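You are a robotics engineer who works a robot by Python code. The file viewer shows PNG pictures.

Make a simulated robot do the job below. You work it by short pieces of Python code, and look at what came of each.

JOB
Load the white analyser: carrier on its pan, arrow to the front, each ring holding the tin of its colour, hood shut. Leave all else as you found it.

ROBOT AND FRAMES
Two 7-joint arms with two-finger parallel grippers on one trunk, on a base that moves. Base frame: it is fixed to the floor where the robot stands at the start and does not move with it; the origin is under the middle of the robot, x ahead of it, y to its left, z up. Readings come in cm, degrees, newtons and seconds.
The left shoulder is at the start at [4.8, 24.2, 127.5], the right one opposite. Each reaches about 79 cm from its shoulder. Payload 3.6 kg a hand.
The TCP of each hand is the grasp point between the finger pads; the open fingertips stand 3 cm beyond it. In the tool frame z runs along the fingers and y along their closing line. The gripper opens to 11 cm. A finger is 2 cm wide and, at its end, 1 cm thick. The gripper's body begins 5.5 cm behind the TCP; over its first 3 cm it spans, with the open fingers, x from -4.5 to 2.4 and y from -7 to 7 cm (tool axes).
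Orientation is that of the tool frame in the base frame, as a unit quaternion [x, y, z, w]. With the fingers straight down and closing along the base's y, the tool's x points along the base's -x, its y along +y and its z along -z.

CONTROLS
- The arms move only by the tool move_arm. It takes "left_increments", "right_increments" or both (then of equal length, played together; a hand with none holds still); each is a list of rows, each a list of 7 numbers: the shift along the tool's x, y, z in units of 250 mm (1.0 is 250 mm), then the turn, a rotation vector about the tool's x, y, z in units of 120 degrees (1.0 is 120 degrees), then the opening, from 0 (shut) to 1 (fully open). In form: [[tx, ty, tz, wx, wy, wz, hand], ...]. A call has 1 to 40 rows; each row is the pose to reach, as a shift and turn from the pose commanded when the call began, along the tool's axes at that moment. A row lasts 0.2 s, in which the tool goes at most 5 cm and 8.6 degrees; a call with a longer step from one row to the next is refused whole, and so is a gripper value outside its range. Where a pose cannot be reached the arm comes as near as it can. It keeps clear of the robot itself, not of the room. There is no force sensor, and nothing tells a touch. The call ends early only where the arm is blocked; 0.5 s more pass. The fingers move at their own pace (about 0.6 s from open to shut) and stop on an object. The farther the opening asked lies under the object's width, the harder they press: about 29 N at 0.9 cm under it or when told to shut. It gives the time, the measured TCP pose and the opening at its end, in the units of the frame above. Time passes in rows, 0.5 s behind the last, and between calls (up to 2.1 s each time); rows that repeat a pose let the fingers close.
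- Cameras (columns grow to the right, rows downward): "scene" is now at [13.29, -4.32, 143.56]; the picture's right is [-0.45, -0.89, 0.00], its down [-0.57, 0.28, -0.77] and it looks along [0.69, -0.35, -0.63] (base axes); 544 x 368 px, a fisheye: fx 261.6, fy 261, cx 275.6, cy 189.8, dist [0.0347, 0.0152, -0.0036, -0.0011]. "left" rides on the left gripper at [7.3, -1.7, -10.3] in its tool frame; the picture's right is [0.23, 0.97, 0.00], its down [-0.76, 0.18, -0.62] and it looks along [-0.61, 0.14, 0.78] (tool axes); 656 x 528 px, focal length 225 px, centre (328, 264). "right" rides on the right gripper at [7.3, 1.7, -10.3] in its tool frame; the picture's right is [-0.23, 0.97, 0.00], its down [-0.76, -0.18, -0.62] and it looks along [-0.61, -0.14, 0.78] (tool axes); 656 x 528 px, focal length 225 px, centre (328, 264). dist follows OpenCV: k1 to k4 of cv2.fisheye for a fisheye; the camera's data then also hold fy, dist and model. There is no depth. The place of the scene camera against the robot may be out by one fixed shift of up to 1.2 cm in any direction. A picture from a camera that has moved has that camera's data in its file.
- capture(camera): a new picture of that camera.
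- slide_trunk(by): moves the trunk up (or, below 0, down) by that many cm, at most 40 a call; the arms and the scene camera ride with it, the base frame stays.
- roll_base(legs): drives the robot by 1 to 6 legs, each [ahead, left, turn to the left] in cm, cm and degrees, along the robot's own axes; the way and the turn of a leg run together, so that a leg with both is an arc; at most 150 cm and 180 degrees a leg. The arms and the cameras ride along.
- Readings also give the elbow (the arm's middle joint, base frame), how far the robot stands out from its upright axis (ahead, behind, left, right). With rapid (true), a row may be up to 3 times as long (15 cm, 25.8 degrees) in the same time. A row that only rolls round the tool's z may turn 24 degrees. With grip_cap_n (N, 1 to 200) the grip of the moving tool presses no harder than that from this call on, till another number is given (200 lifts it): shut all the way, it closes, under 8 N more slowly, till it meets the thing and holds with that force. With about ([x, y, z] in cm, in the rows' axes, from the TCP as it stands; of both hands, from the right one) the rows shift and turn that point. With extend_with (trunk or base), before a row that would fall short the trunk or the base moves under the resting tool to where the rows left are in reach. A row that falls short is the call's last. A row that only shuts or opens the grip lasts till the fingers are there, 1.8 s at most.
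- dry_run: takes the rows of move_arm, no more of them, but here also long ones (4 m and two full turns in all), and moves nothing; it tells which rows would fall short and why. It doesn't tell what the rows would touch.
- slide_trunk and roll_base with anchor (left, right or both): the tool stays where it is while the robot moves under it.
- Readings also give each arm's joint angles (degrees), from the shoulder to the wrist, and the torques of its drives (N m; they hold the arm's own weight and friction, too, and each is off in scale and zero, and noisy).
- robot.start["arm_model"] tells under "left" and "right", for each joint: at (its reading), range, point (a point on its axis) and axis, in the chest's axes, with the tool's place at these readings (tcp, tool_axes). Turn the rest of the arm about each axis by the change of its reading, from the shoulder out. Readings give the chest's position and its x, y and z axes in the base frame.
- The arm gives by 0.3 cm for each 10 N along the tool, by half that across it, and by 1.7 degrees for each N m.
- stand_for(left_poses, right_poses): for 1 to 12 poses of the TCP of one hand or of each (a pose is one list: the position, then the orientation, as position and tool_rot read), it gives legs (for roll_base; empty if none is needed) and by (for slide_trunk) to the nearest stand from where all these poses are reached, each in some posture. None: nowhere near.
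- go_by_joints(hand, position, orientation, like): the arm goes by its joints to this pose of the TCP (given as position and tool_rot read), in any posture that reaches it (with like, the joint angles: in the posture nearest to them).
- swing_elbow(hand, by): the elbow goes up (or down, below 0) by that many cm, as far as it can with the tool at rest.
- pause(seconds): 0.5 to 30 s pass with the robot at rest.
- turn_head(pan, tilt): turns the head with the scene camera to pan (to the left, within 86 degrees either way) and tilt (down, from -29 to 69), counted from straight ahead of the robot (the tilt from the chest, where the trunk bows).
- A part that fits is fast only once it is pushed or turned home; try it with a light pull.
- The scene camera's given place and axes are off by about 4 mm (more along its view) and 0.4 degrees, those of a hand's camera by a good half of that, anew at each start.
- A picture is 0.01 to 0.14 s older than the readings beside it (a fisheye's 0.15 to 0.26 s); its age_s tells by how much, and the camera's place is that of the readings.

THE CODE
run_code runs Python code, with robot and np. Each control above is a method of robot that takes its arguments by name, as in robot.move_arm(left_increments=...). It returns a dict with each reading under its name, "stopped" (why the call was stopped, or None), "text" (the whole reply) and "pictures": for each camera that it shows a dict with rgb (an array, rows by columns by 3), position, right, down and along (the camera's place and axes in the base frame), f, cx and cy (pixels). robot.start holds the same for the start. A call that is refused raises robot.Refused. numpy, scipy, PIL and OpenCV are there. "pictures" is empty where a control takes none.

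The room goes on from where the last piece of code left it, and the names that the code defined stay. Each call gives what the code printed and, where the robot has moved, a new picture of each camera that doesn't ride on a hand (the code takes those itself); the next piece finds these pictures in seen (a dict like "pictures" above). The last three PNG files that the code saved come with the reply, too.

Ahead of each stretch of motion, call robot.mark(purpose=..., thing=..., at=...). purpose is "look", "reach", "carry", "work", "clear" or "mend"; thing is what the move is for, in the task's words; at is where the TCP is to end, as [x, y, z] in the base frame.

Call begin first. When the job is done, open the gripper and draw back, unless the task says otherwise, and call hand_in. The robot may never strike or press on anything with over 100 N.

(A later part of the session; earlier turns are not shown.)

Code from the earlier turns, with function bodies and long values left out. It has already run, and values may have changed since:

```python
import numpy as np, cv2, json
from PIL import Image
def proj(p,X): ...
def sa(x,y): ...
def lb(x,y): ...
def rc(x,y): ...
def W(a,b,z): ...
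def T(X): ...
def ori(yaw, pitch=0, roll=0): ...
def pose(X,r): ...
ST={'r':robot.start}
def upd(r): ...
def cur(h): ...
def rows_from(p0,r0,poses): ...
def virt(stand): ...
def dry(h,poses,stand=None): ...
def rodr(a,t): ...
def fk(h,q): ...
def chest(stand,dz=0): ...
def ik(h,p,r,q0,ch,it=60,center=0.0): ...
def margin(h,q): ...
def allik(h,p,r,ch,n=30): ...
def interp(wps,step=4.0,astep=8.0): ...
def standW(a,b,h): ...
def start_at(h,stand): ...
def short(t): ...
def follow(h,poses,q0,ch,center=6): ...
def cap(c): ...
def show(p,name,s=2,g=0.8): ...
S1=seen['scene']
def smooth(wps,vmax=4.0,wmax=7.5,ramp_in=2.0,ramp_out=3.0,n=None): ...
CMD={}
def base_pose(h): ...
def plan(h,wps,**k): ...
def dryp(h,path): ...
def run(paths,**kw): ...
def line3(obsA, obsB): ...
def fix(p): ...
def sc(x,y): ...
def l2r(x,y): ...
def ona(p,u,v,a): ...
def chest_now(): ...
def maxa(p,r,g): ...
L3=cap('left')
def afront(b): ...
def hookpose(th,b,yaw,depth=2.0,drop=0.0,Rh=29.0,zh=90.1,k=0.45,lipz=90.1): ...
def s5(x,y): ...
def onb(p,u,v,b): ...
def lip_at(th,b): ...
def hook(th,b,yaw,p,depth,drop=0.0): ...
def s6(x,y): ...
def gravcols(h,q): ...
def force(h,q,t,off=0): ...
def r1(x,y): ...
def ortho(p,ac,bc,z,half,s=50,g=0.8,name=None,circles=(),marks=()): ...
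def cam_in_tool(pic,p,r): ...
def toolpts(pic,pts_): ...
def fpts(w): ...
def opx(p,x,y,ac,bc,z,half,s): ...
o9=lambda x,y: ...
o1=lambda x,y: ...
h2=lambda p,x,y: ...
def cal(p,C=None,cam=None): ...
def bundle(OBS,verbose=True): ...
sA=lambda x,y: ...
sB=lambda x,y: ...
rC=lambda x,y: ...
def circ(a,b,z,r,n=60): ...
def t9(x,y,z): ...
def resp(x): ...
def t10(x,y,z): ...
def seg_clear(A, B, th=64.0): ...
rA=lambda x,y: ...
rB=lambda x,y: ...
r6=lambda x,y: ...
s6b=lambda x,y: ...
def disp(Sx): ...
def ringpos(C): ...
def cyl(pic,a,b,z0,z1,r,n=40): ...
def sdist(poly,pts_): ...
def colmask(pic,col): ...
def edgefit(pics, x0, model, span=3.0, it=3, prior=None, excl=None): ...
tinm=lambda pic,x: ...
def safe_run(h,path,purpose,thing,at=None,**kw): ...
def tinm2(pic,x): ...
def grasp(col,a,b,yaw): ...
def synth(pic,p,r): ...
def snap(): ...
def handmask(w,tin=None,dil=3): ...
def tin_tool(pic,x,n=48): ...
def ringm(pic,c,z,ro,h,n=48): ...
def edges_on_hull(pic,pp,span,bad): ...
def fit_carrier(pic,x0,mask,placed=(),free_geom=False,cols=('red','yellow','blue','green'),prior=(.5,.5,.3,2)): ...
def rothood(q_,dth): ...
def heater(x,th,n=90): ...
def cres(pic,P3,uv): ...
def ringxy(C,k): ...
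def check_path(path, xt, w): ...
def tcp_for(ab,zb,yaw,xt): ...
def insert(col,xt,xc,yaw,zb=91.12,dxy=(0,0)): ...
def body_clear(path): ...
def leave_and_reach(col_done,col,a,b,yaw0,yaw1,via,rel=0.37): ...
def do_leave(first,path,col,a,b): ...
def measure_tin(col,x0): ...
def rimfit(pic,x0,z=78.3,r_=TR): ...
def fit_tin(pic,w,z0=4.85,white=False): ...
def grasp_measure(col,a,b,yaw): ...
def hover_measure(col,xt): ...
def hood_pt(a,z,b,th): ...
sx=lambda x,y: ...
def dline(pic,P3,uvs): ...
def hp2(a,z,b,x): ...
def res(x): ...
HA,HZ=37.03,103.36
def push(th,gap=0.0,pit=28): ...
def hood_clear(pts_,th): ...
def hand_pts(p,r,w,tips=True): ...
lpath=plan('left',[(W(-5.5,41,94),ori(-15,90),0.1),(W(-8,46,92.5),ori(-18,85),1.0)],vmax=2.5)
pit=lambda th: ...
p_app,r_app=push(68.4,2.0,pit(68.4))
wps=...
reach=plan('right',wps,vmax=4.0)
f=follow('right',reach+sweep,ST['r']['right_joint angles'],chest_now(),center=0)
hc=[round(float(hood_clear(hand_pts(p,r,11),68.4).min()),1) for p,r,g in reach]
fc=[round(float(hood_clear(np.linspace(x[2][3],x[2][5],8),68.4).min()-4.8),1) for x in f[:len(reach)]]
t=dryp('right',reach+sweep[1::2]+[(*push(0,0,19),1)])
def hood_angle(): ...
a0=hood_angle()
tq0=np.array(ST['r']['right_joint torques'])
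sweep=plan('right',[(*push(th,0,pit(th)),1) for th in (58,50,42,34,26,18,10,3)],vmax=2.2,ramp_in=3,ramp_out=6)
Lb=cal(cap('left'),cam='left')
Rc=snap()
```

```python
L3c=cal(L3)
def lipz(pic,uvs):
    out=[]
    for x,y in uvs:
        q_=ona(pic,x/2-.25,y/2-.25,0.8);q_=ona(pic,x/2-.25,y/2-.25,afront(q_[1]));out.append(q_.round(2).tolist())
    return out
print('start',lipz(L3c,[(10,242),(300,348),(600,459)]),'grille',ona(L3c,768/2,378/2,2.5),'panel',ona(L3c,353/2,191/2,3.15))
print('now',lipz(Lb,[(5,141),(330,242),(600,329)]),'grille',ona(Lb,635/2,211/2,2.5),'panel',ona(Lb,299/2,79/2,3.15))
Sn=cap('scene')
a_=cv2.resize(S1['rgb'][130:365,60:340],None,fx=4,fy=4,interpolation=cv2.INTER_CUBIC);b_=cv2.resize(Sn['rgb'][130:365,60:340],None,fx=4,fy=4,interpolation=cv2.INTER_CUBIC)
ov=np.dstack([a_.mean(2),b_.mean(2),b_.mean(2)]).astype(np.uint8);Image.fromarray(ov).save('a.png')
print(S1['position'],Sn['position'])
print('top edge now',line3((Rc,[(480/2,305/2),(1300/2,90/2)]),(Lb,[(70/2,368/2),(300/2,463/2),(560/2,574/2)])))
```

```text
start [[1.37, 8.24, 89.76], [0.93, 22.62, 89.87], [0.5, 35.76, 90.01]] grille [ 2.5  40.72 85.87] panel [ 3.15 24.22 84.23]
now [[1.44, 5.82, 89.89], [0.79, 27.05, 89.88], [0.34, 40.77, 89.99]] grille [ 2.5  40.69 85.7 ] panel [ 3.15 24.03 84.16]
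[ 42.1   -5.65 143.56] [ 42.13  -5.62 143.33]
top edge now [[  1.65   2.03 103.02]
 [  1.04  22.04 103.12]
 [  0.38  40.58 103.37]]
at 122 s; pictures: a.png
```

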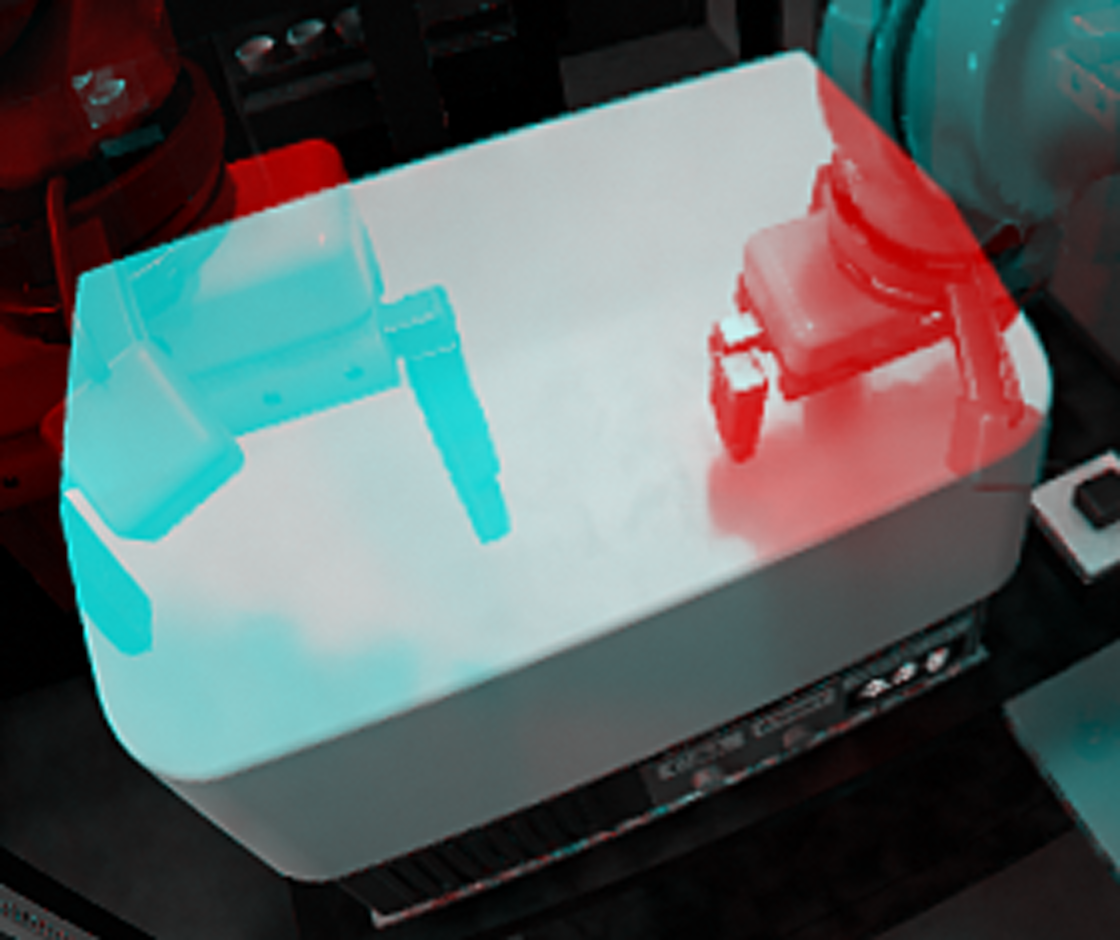

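```python
CMD.pop('right',None)
p=plan('right',[(W(3,6,114),ori(2,17),1),(W(-4,-13,116),ori(10,5),1)])
r=safe_run('right',p,'clear','hood of the white analyser')
try:
    print(r['text'][:1500])
except Exception as e:
    print(r)
```

```text
right at [ -3.86 -13.01 116.05] err [ 0.14 -0.01  0.05] ang [ 0.28 -0.07 -0.04] w 10.82 q [92.2, 91.7, -71.7, 127.2, 138.9, -121.4, 67.3] tq [4.26, 1.07, 6.23, -0.67, -0.15, -0.26, 0.08]
stopped: None t 123.8 chest [34.11, 2.32, 127.57]
["right joints allow a turn about the tool's z of: [100.0, -240.0]"]
elbow [-29.8  -27.49 127.99] left [-7.95 45.96 92.27]
time_s: 123.8
left_position: [64.45, 9.39, 92.27]
left_tool_rot: [0.253, 0.694, -0.232, 0.634]
left_width: 11.0
left_joint angles: [39.6, 53.5, -121.2, 123.4, -45.9, -101.6, 148.0]
left_joint torques: [4.49, 3.87, 1.4, 4.46, -0.97, -0.61, -0.11]
left_elbow: [63.66, 41.57, 109.6]
right_position: [46.15, -46.82, 116.05]
right_tool_rot: [0.104, 0.994, -0.007, 0.043]
right_width: 10.82
right_joint angles: [92.2, 91.7, -71.7, 127.2, 138.9, -121.4, 67.3]
right_joint torques: [4.26, 1.07, 6.23, -0.67, -0.15, -0.26, 0.08]
right_elbow: [16.67, -50.52, 127.99]
right joints allow a turn about the tool's z of: [100.0, -240.0]
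trunk travel left (down, up): [-39.0, 37.3]
robot x, y, heading: [31.61, 3.37, -22.5]
stands out: [36.9, 30.0, 55.0, 62.0]
chest position: [34.11, 2.32, 127.57]
chest axes: [[0.9208, -0.3817, -0.0807], [0.383, 0.9238, 0.0001], [0.0746, -0.031, 0.9967]]
head pan, tilt: [-26.7, 39.2]
at 124 s; pictures: scene
```

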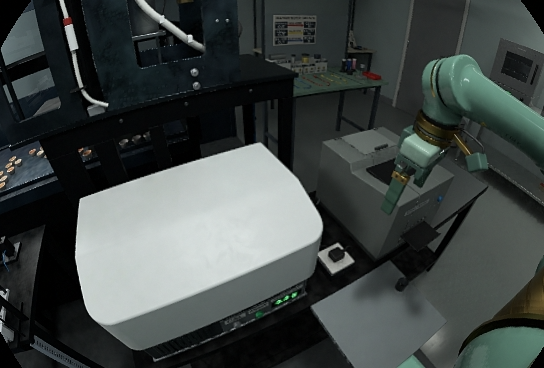

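```python
from PIL import Image
for c in ['scene','left','right']:
    pic=robot.capture(camera=c)['pictures'][c]
    im=Image.fromarray(np.asarray(pic['rgb']).astype(np.uint8))
    im=im.resize((im.width*2,im.height*2),Image.LANCZOS)
    im.save(f'final_{c}.png')
```

```text
at 124 s; pictures: final_scene.png, final_left.png, final_right.png
```

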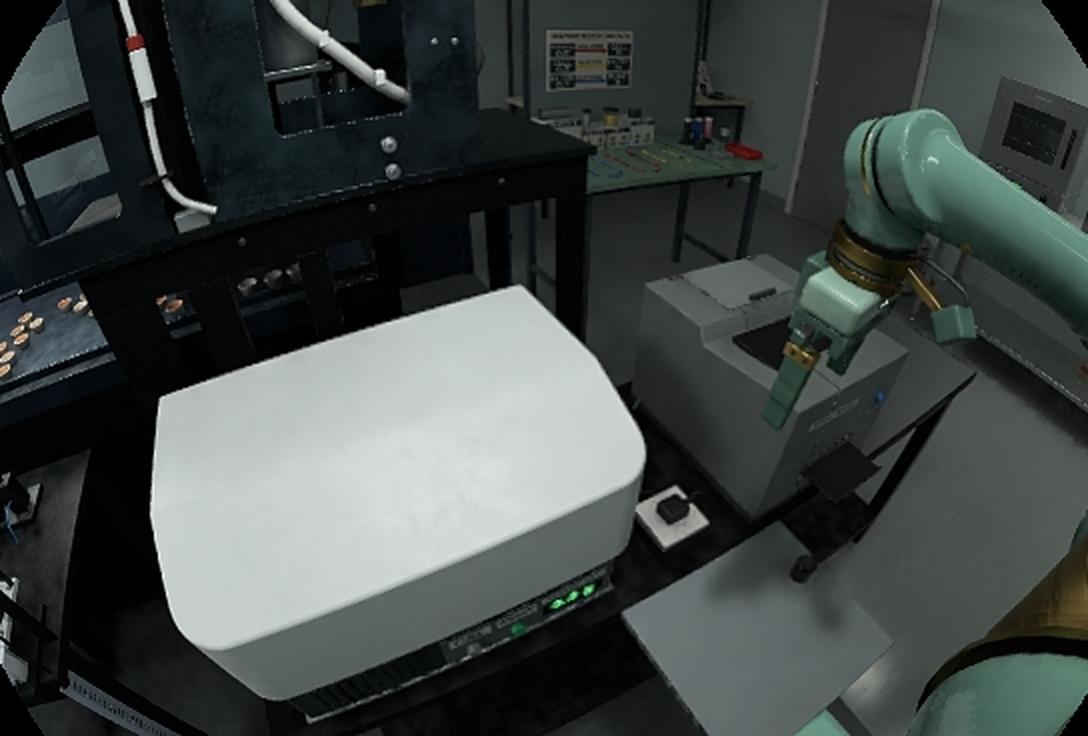

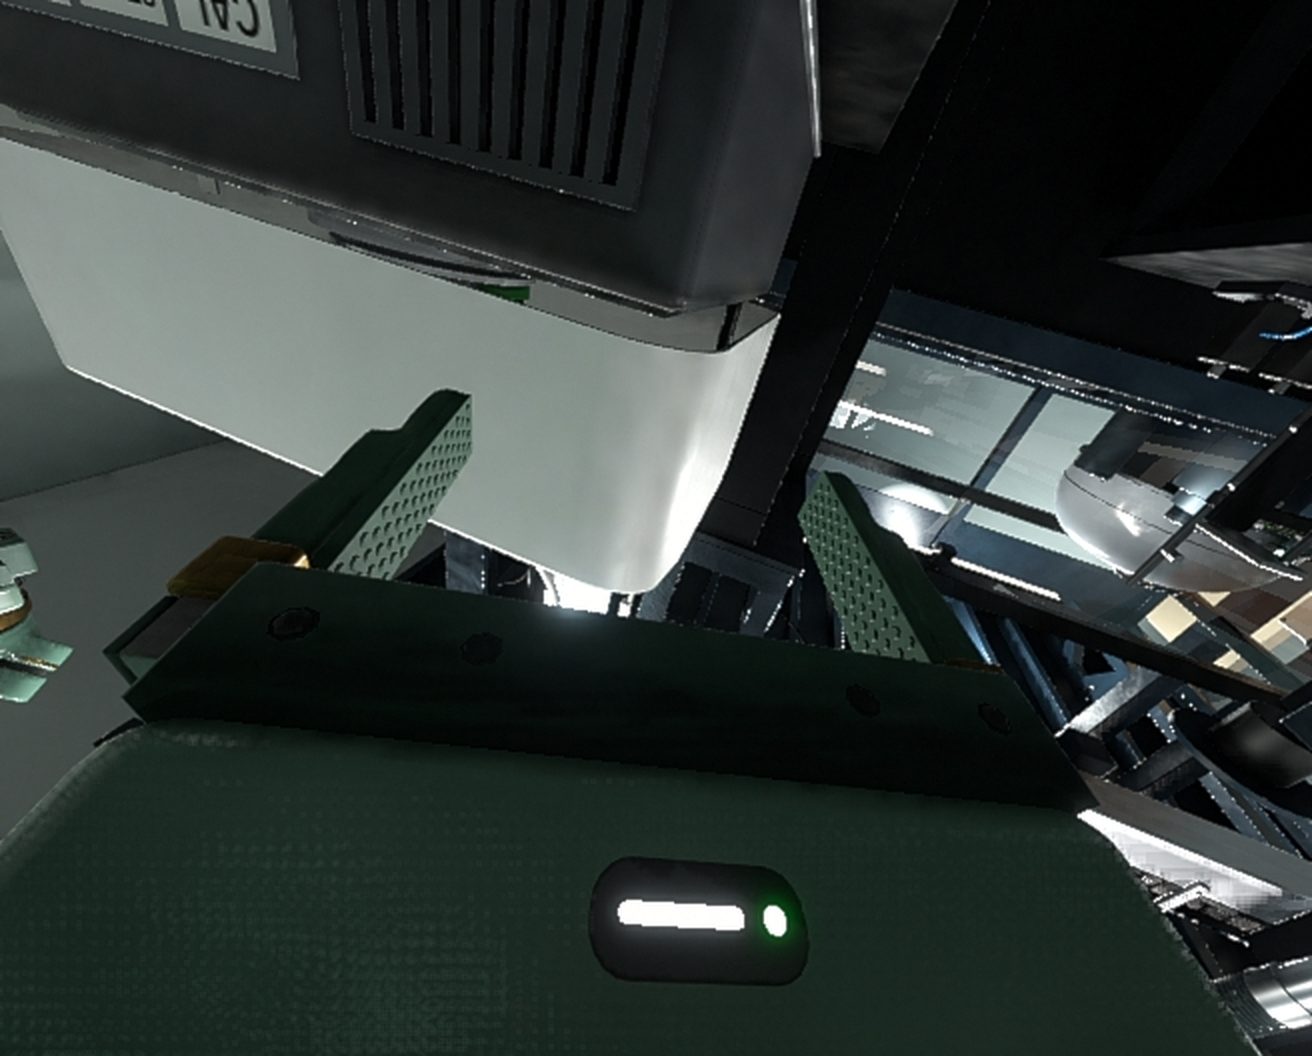

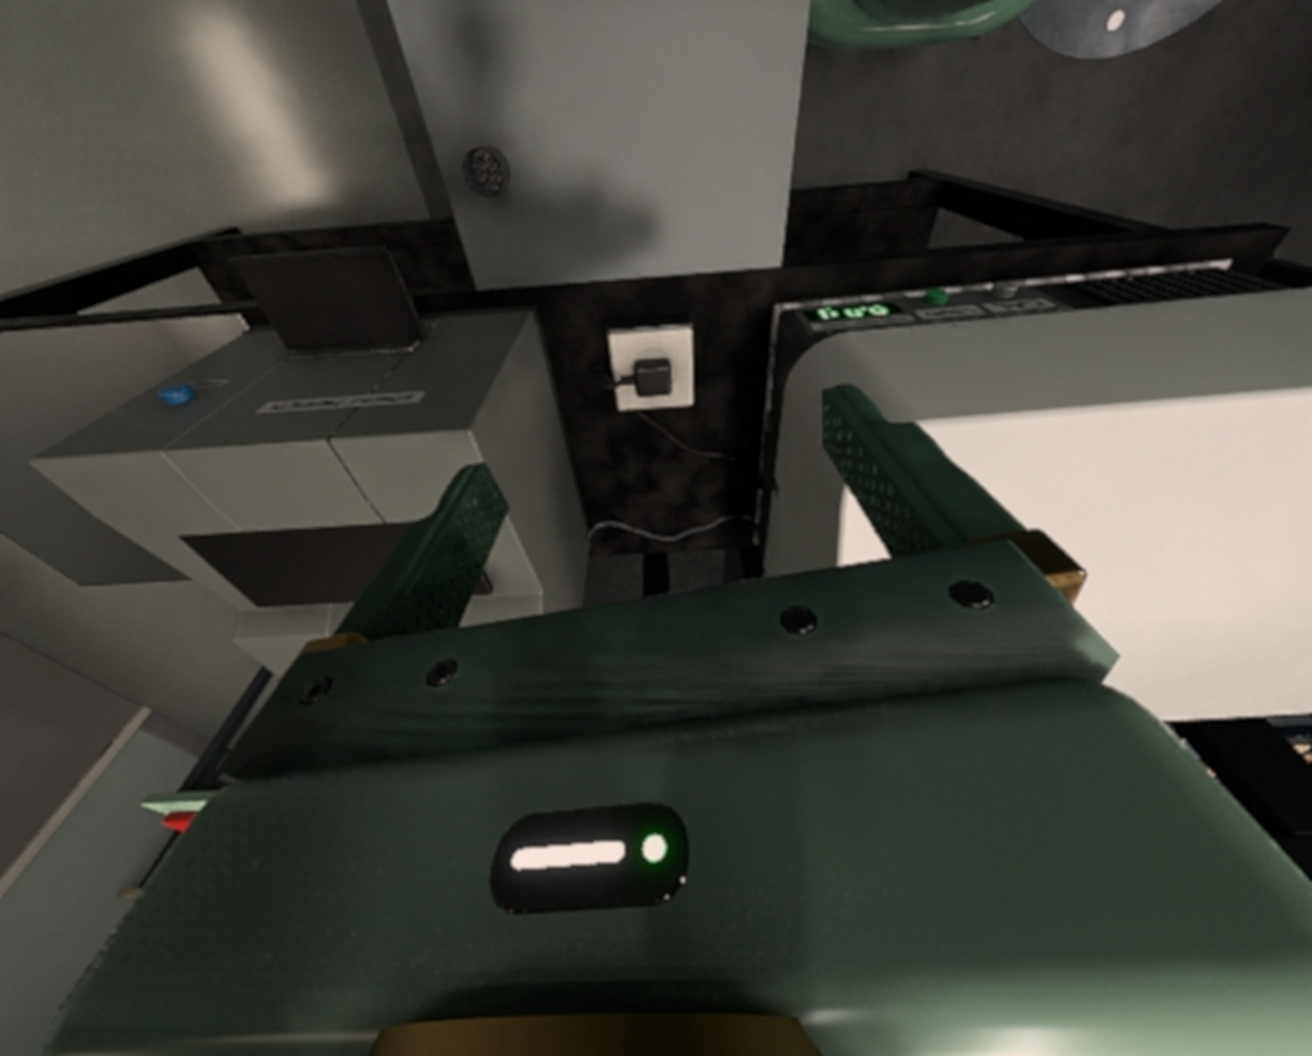

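Request:
hand_in()

```text
Handed in.
```

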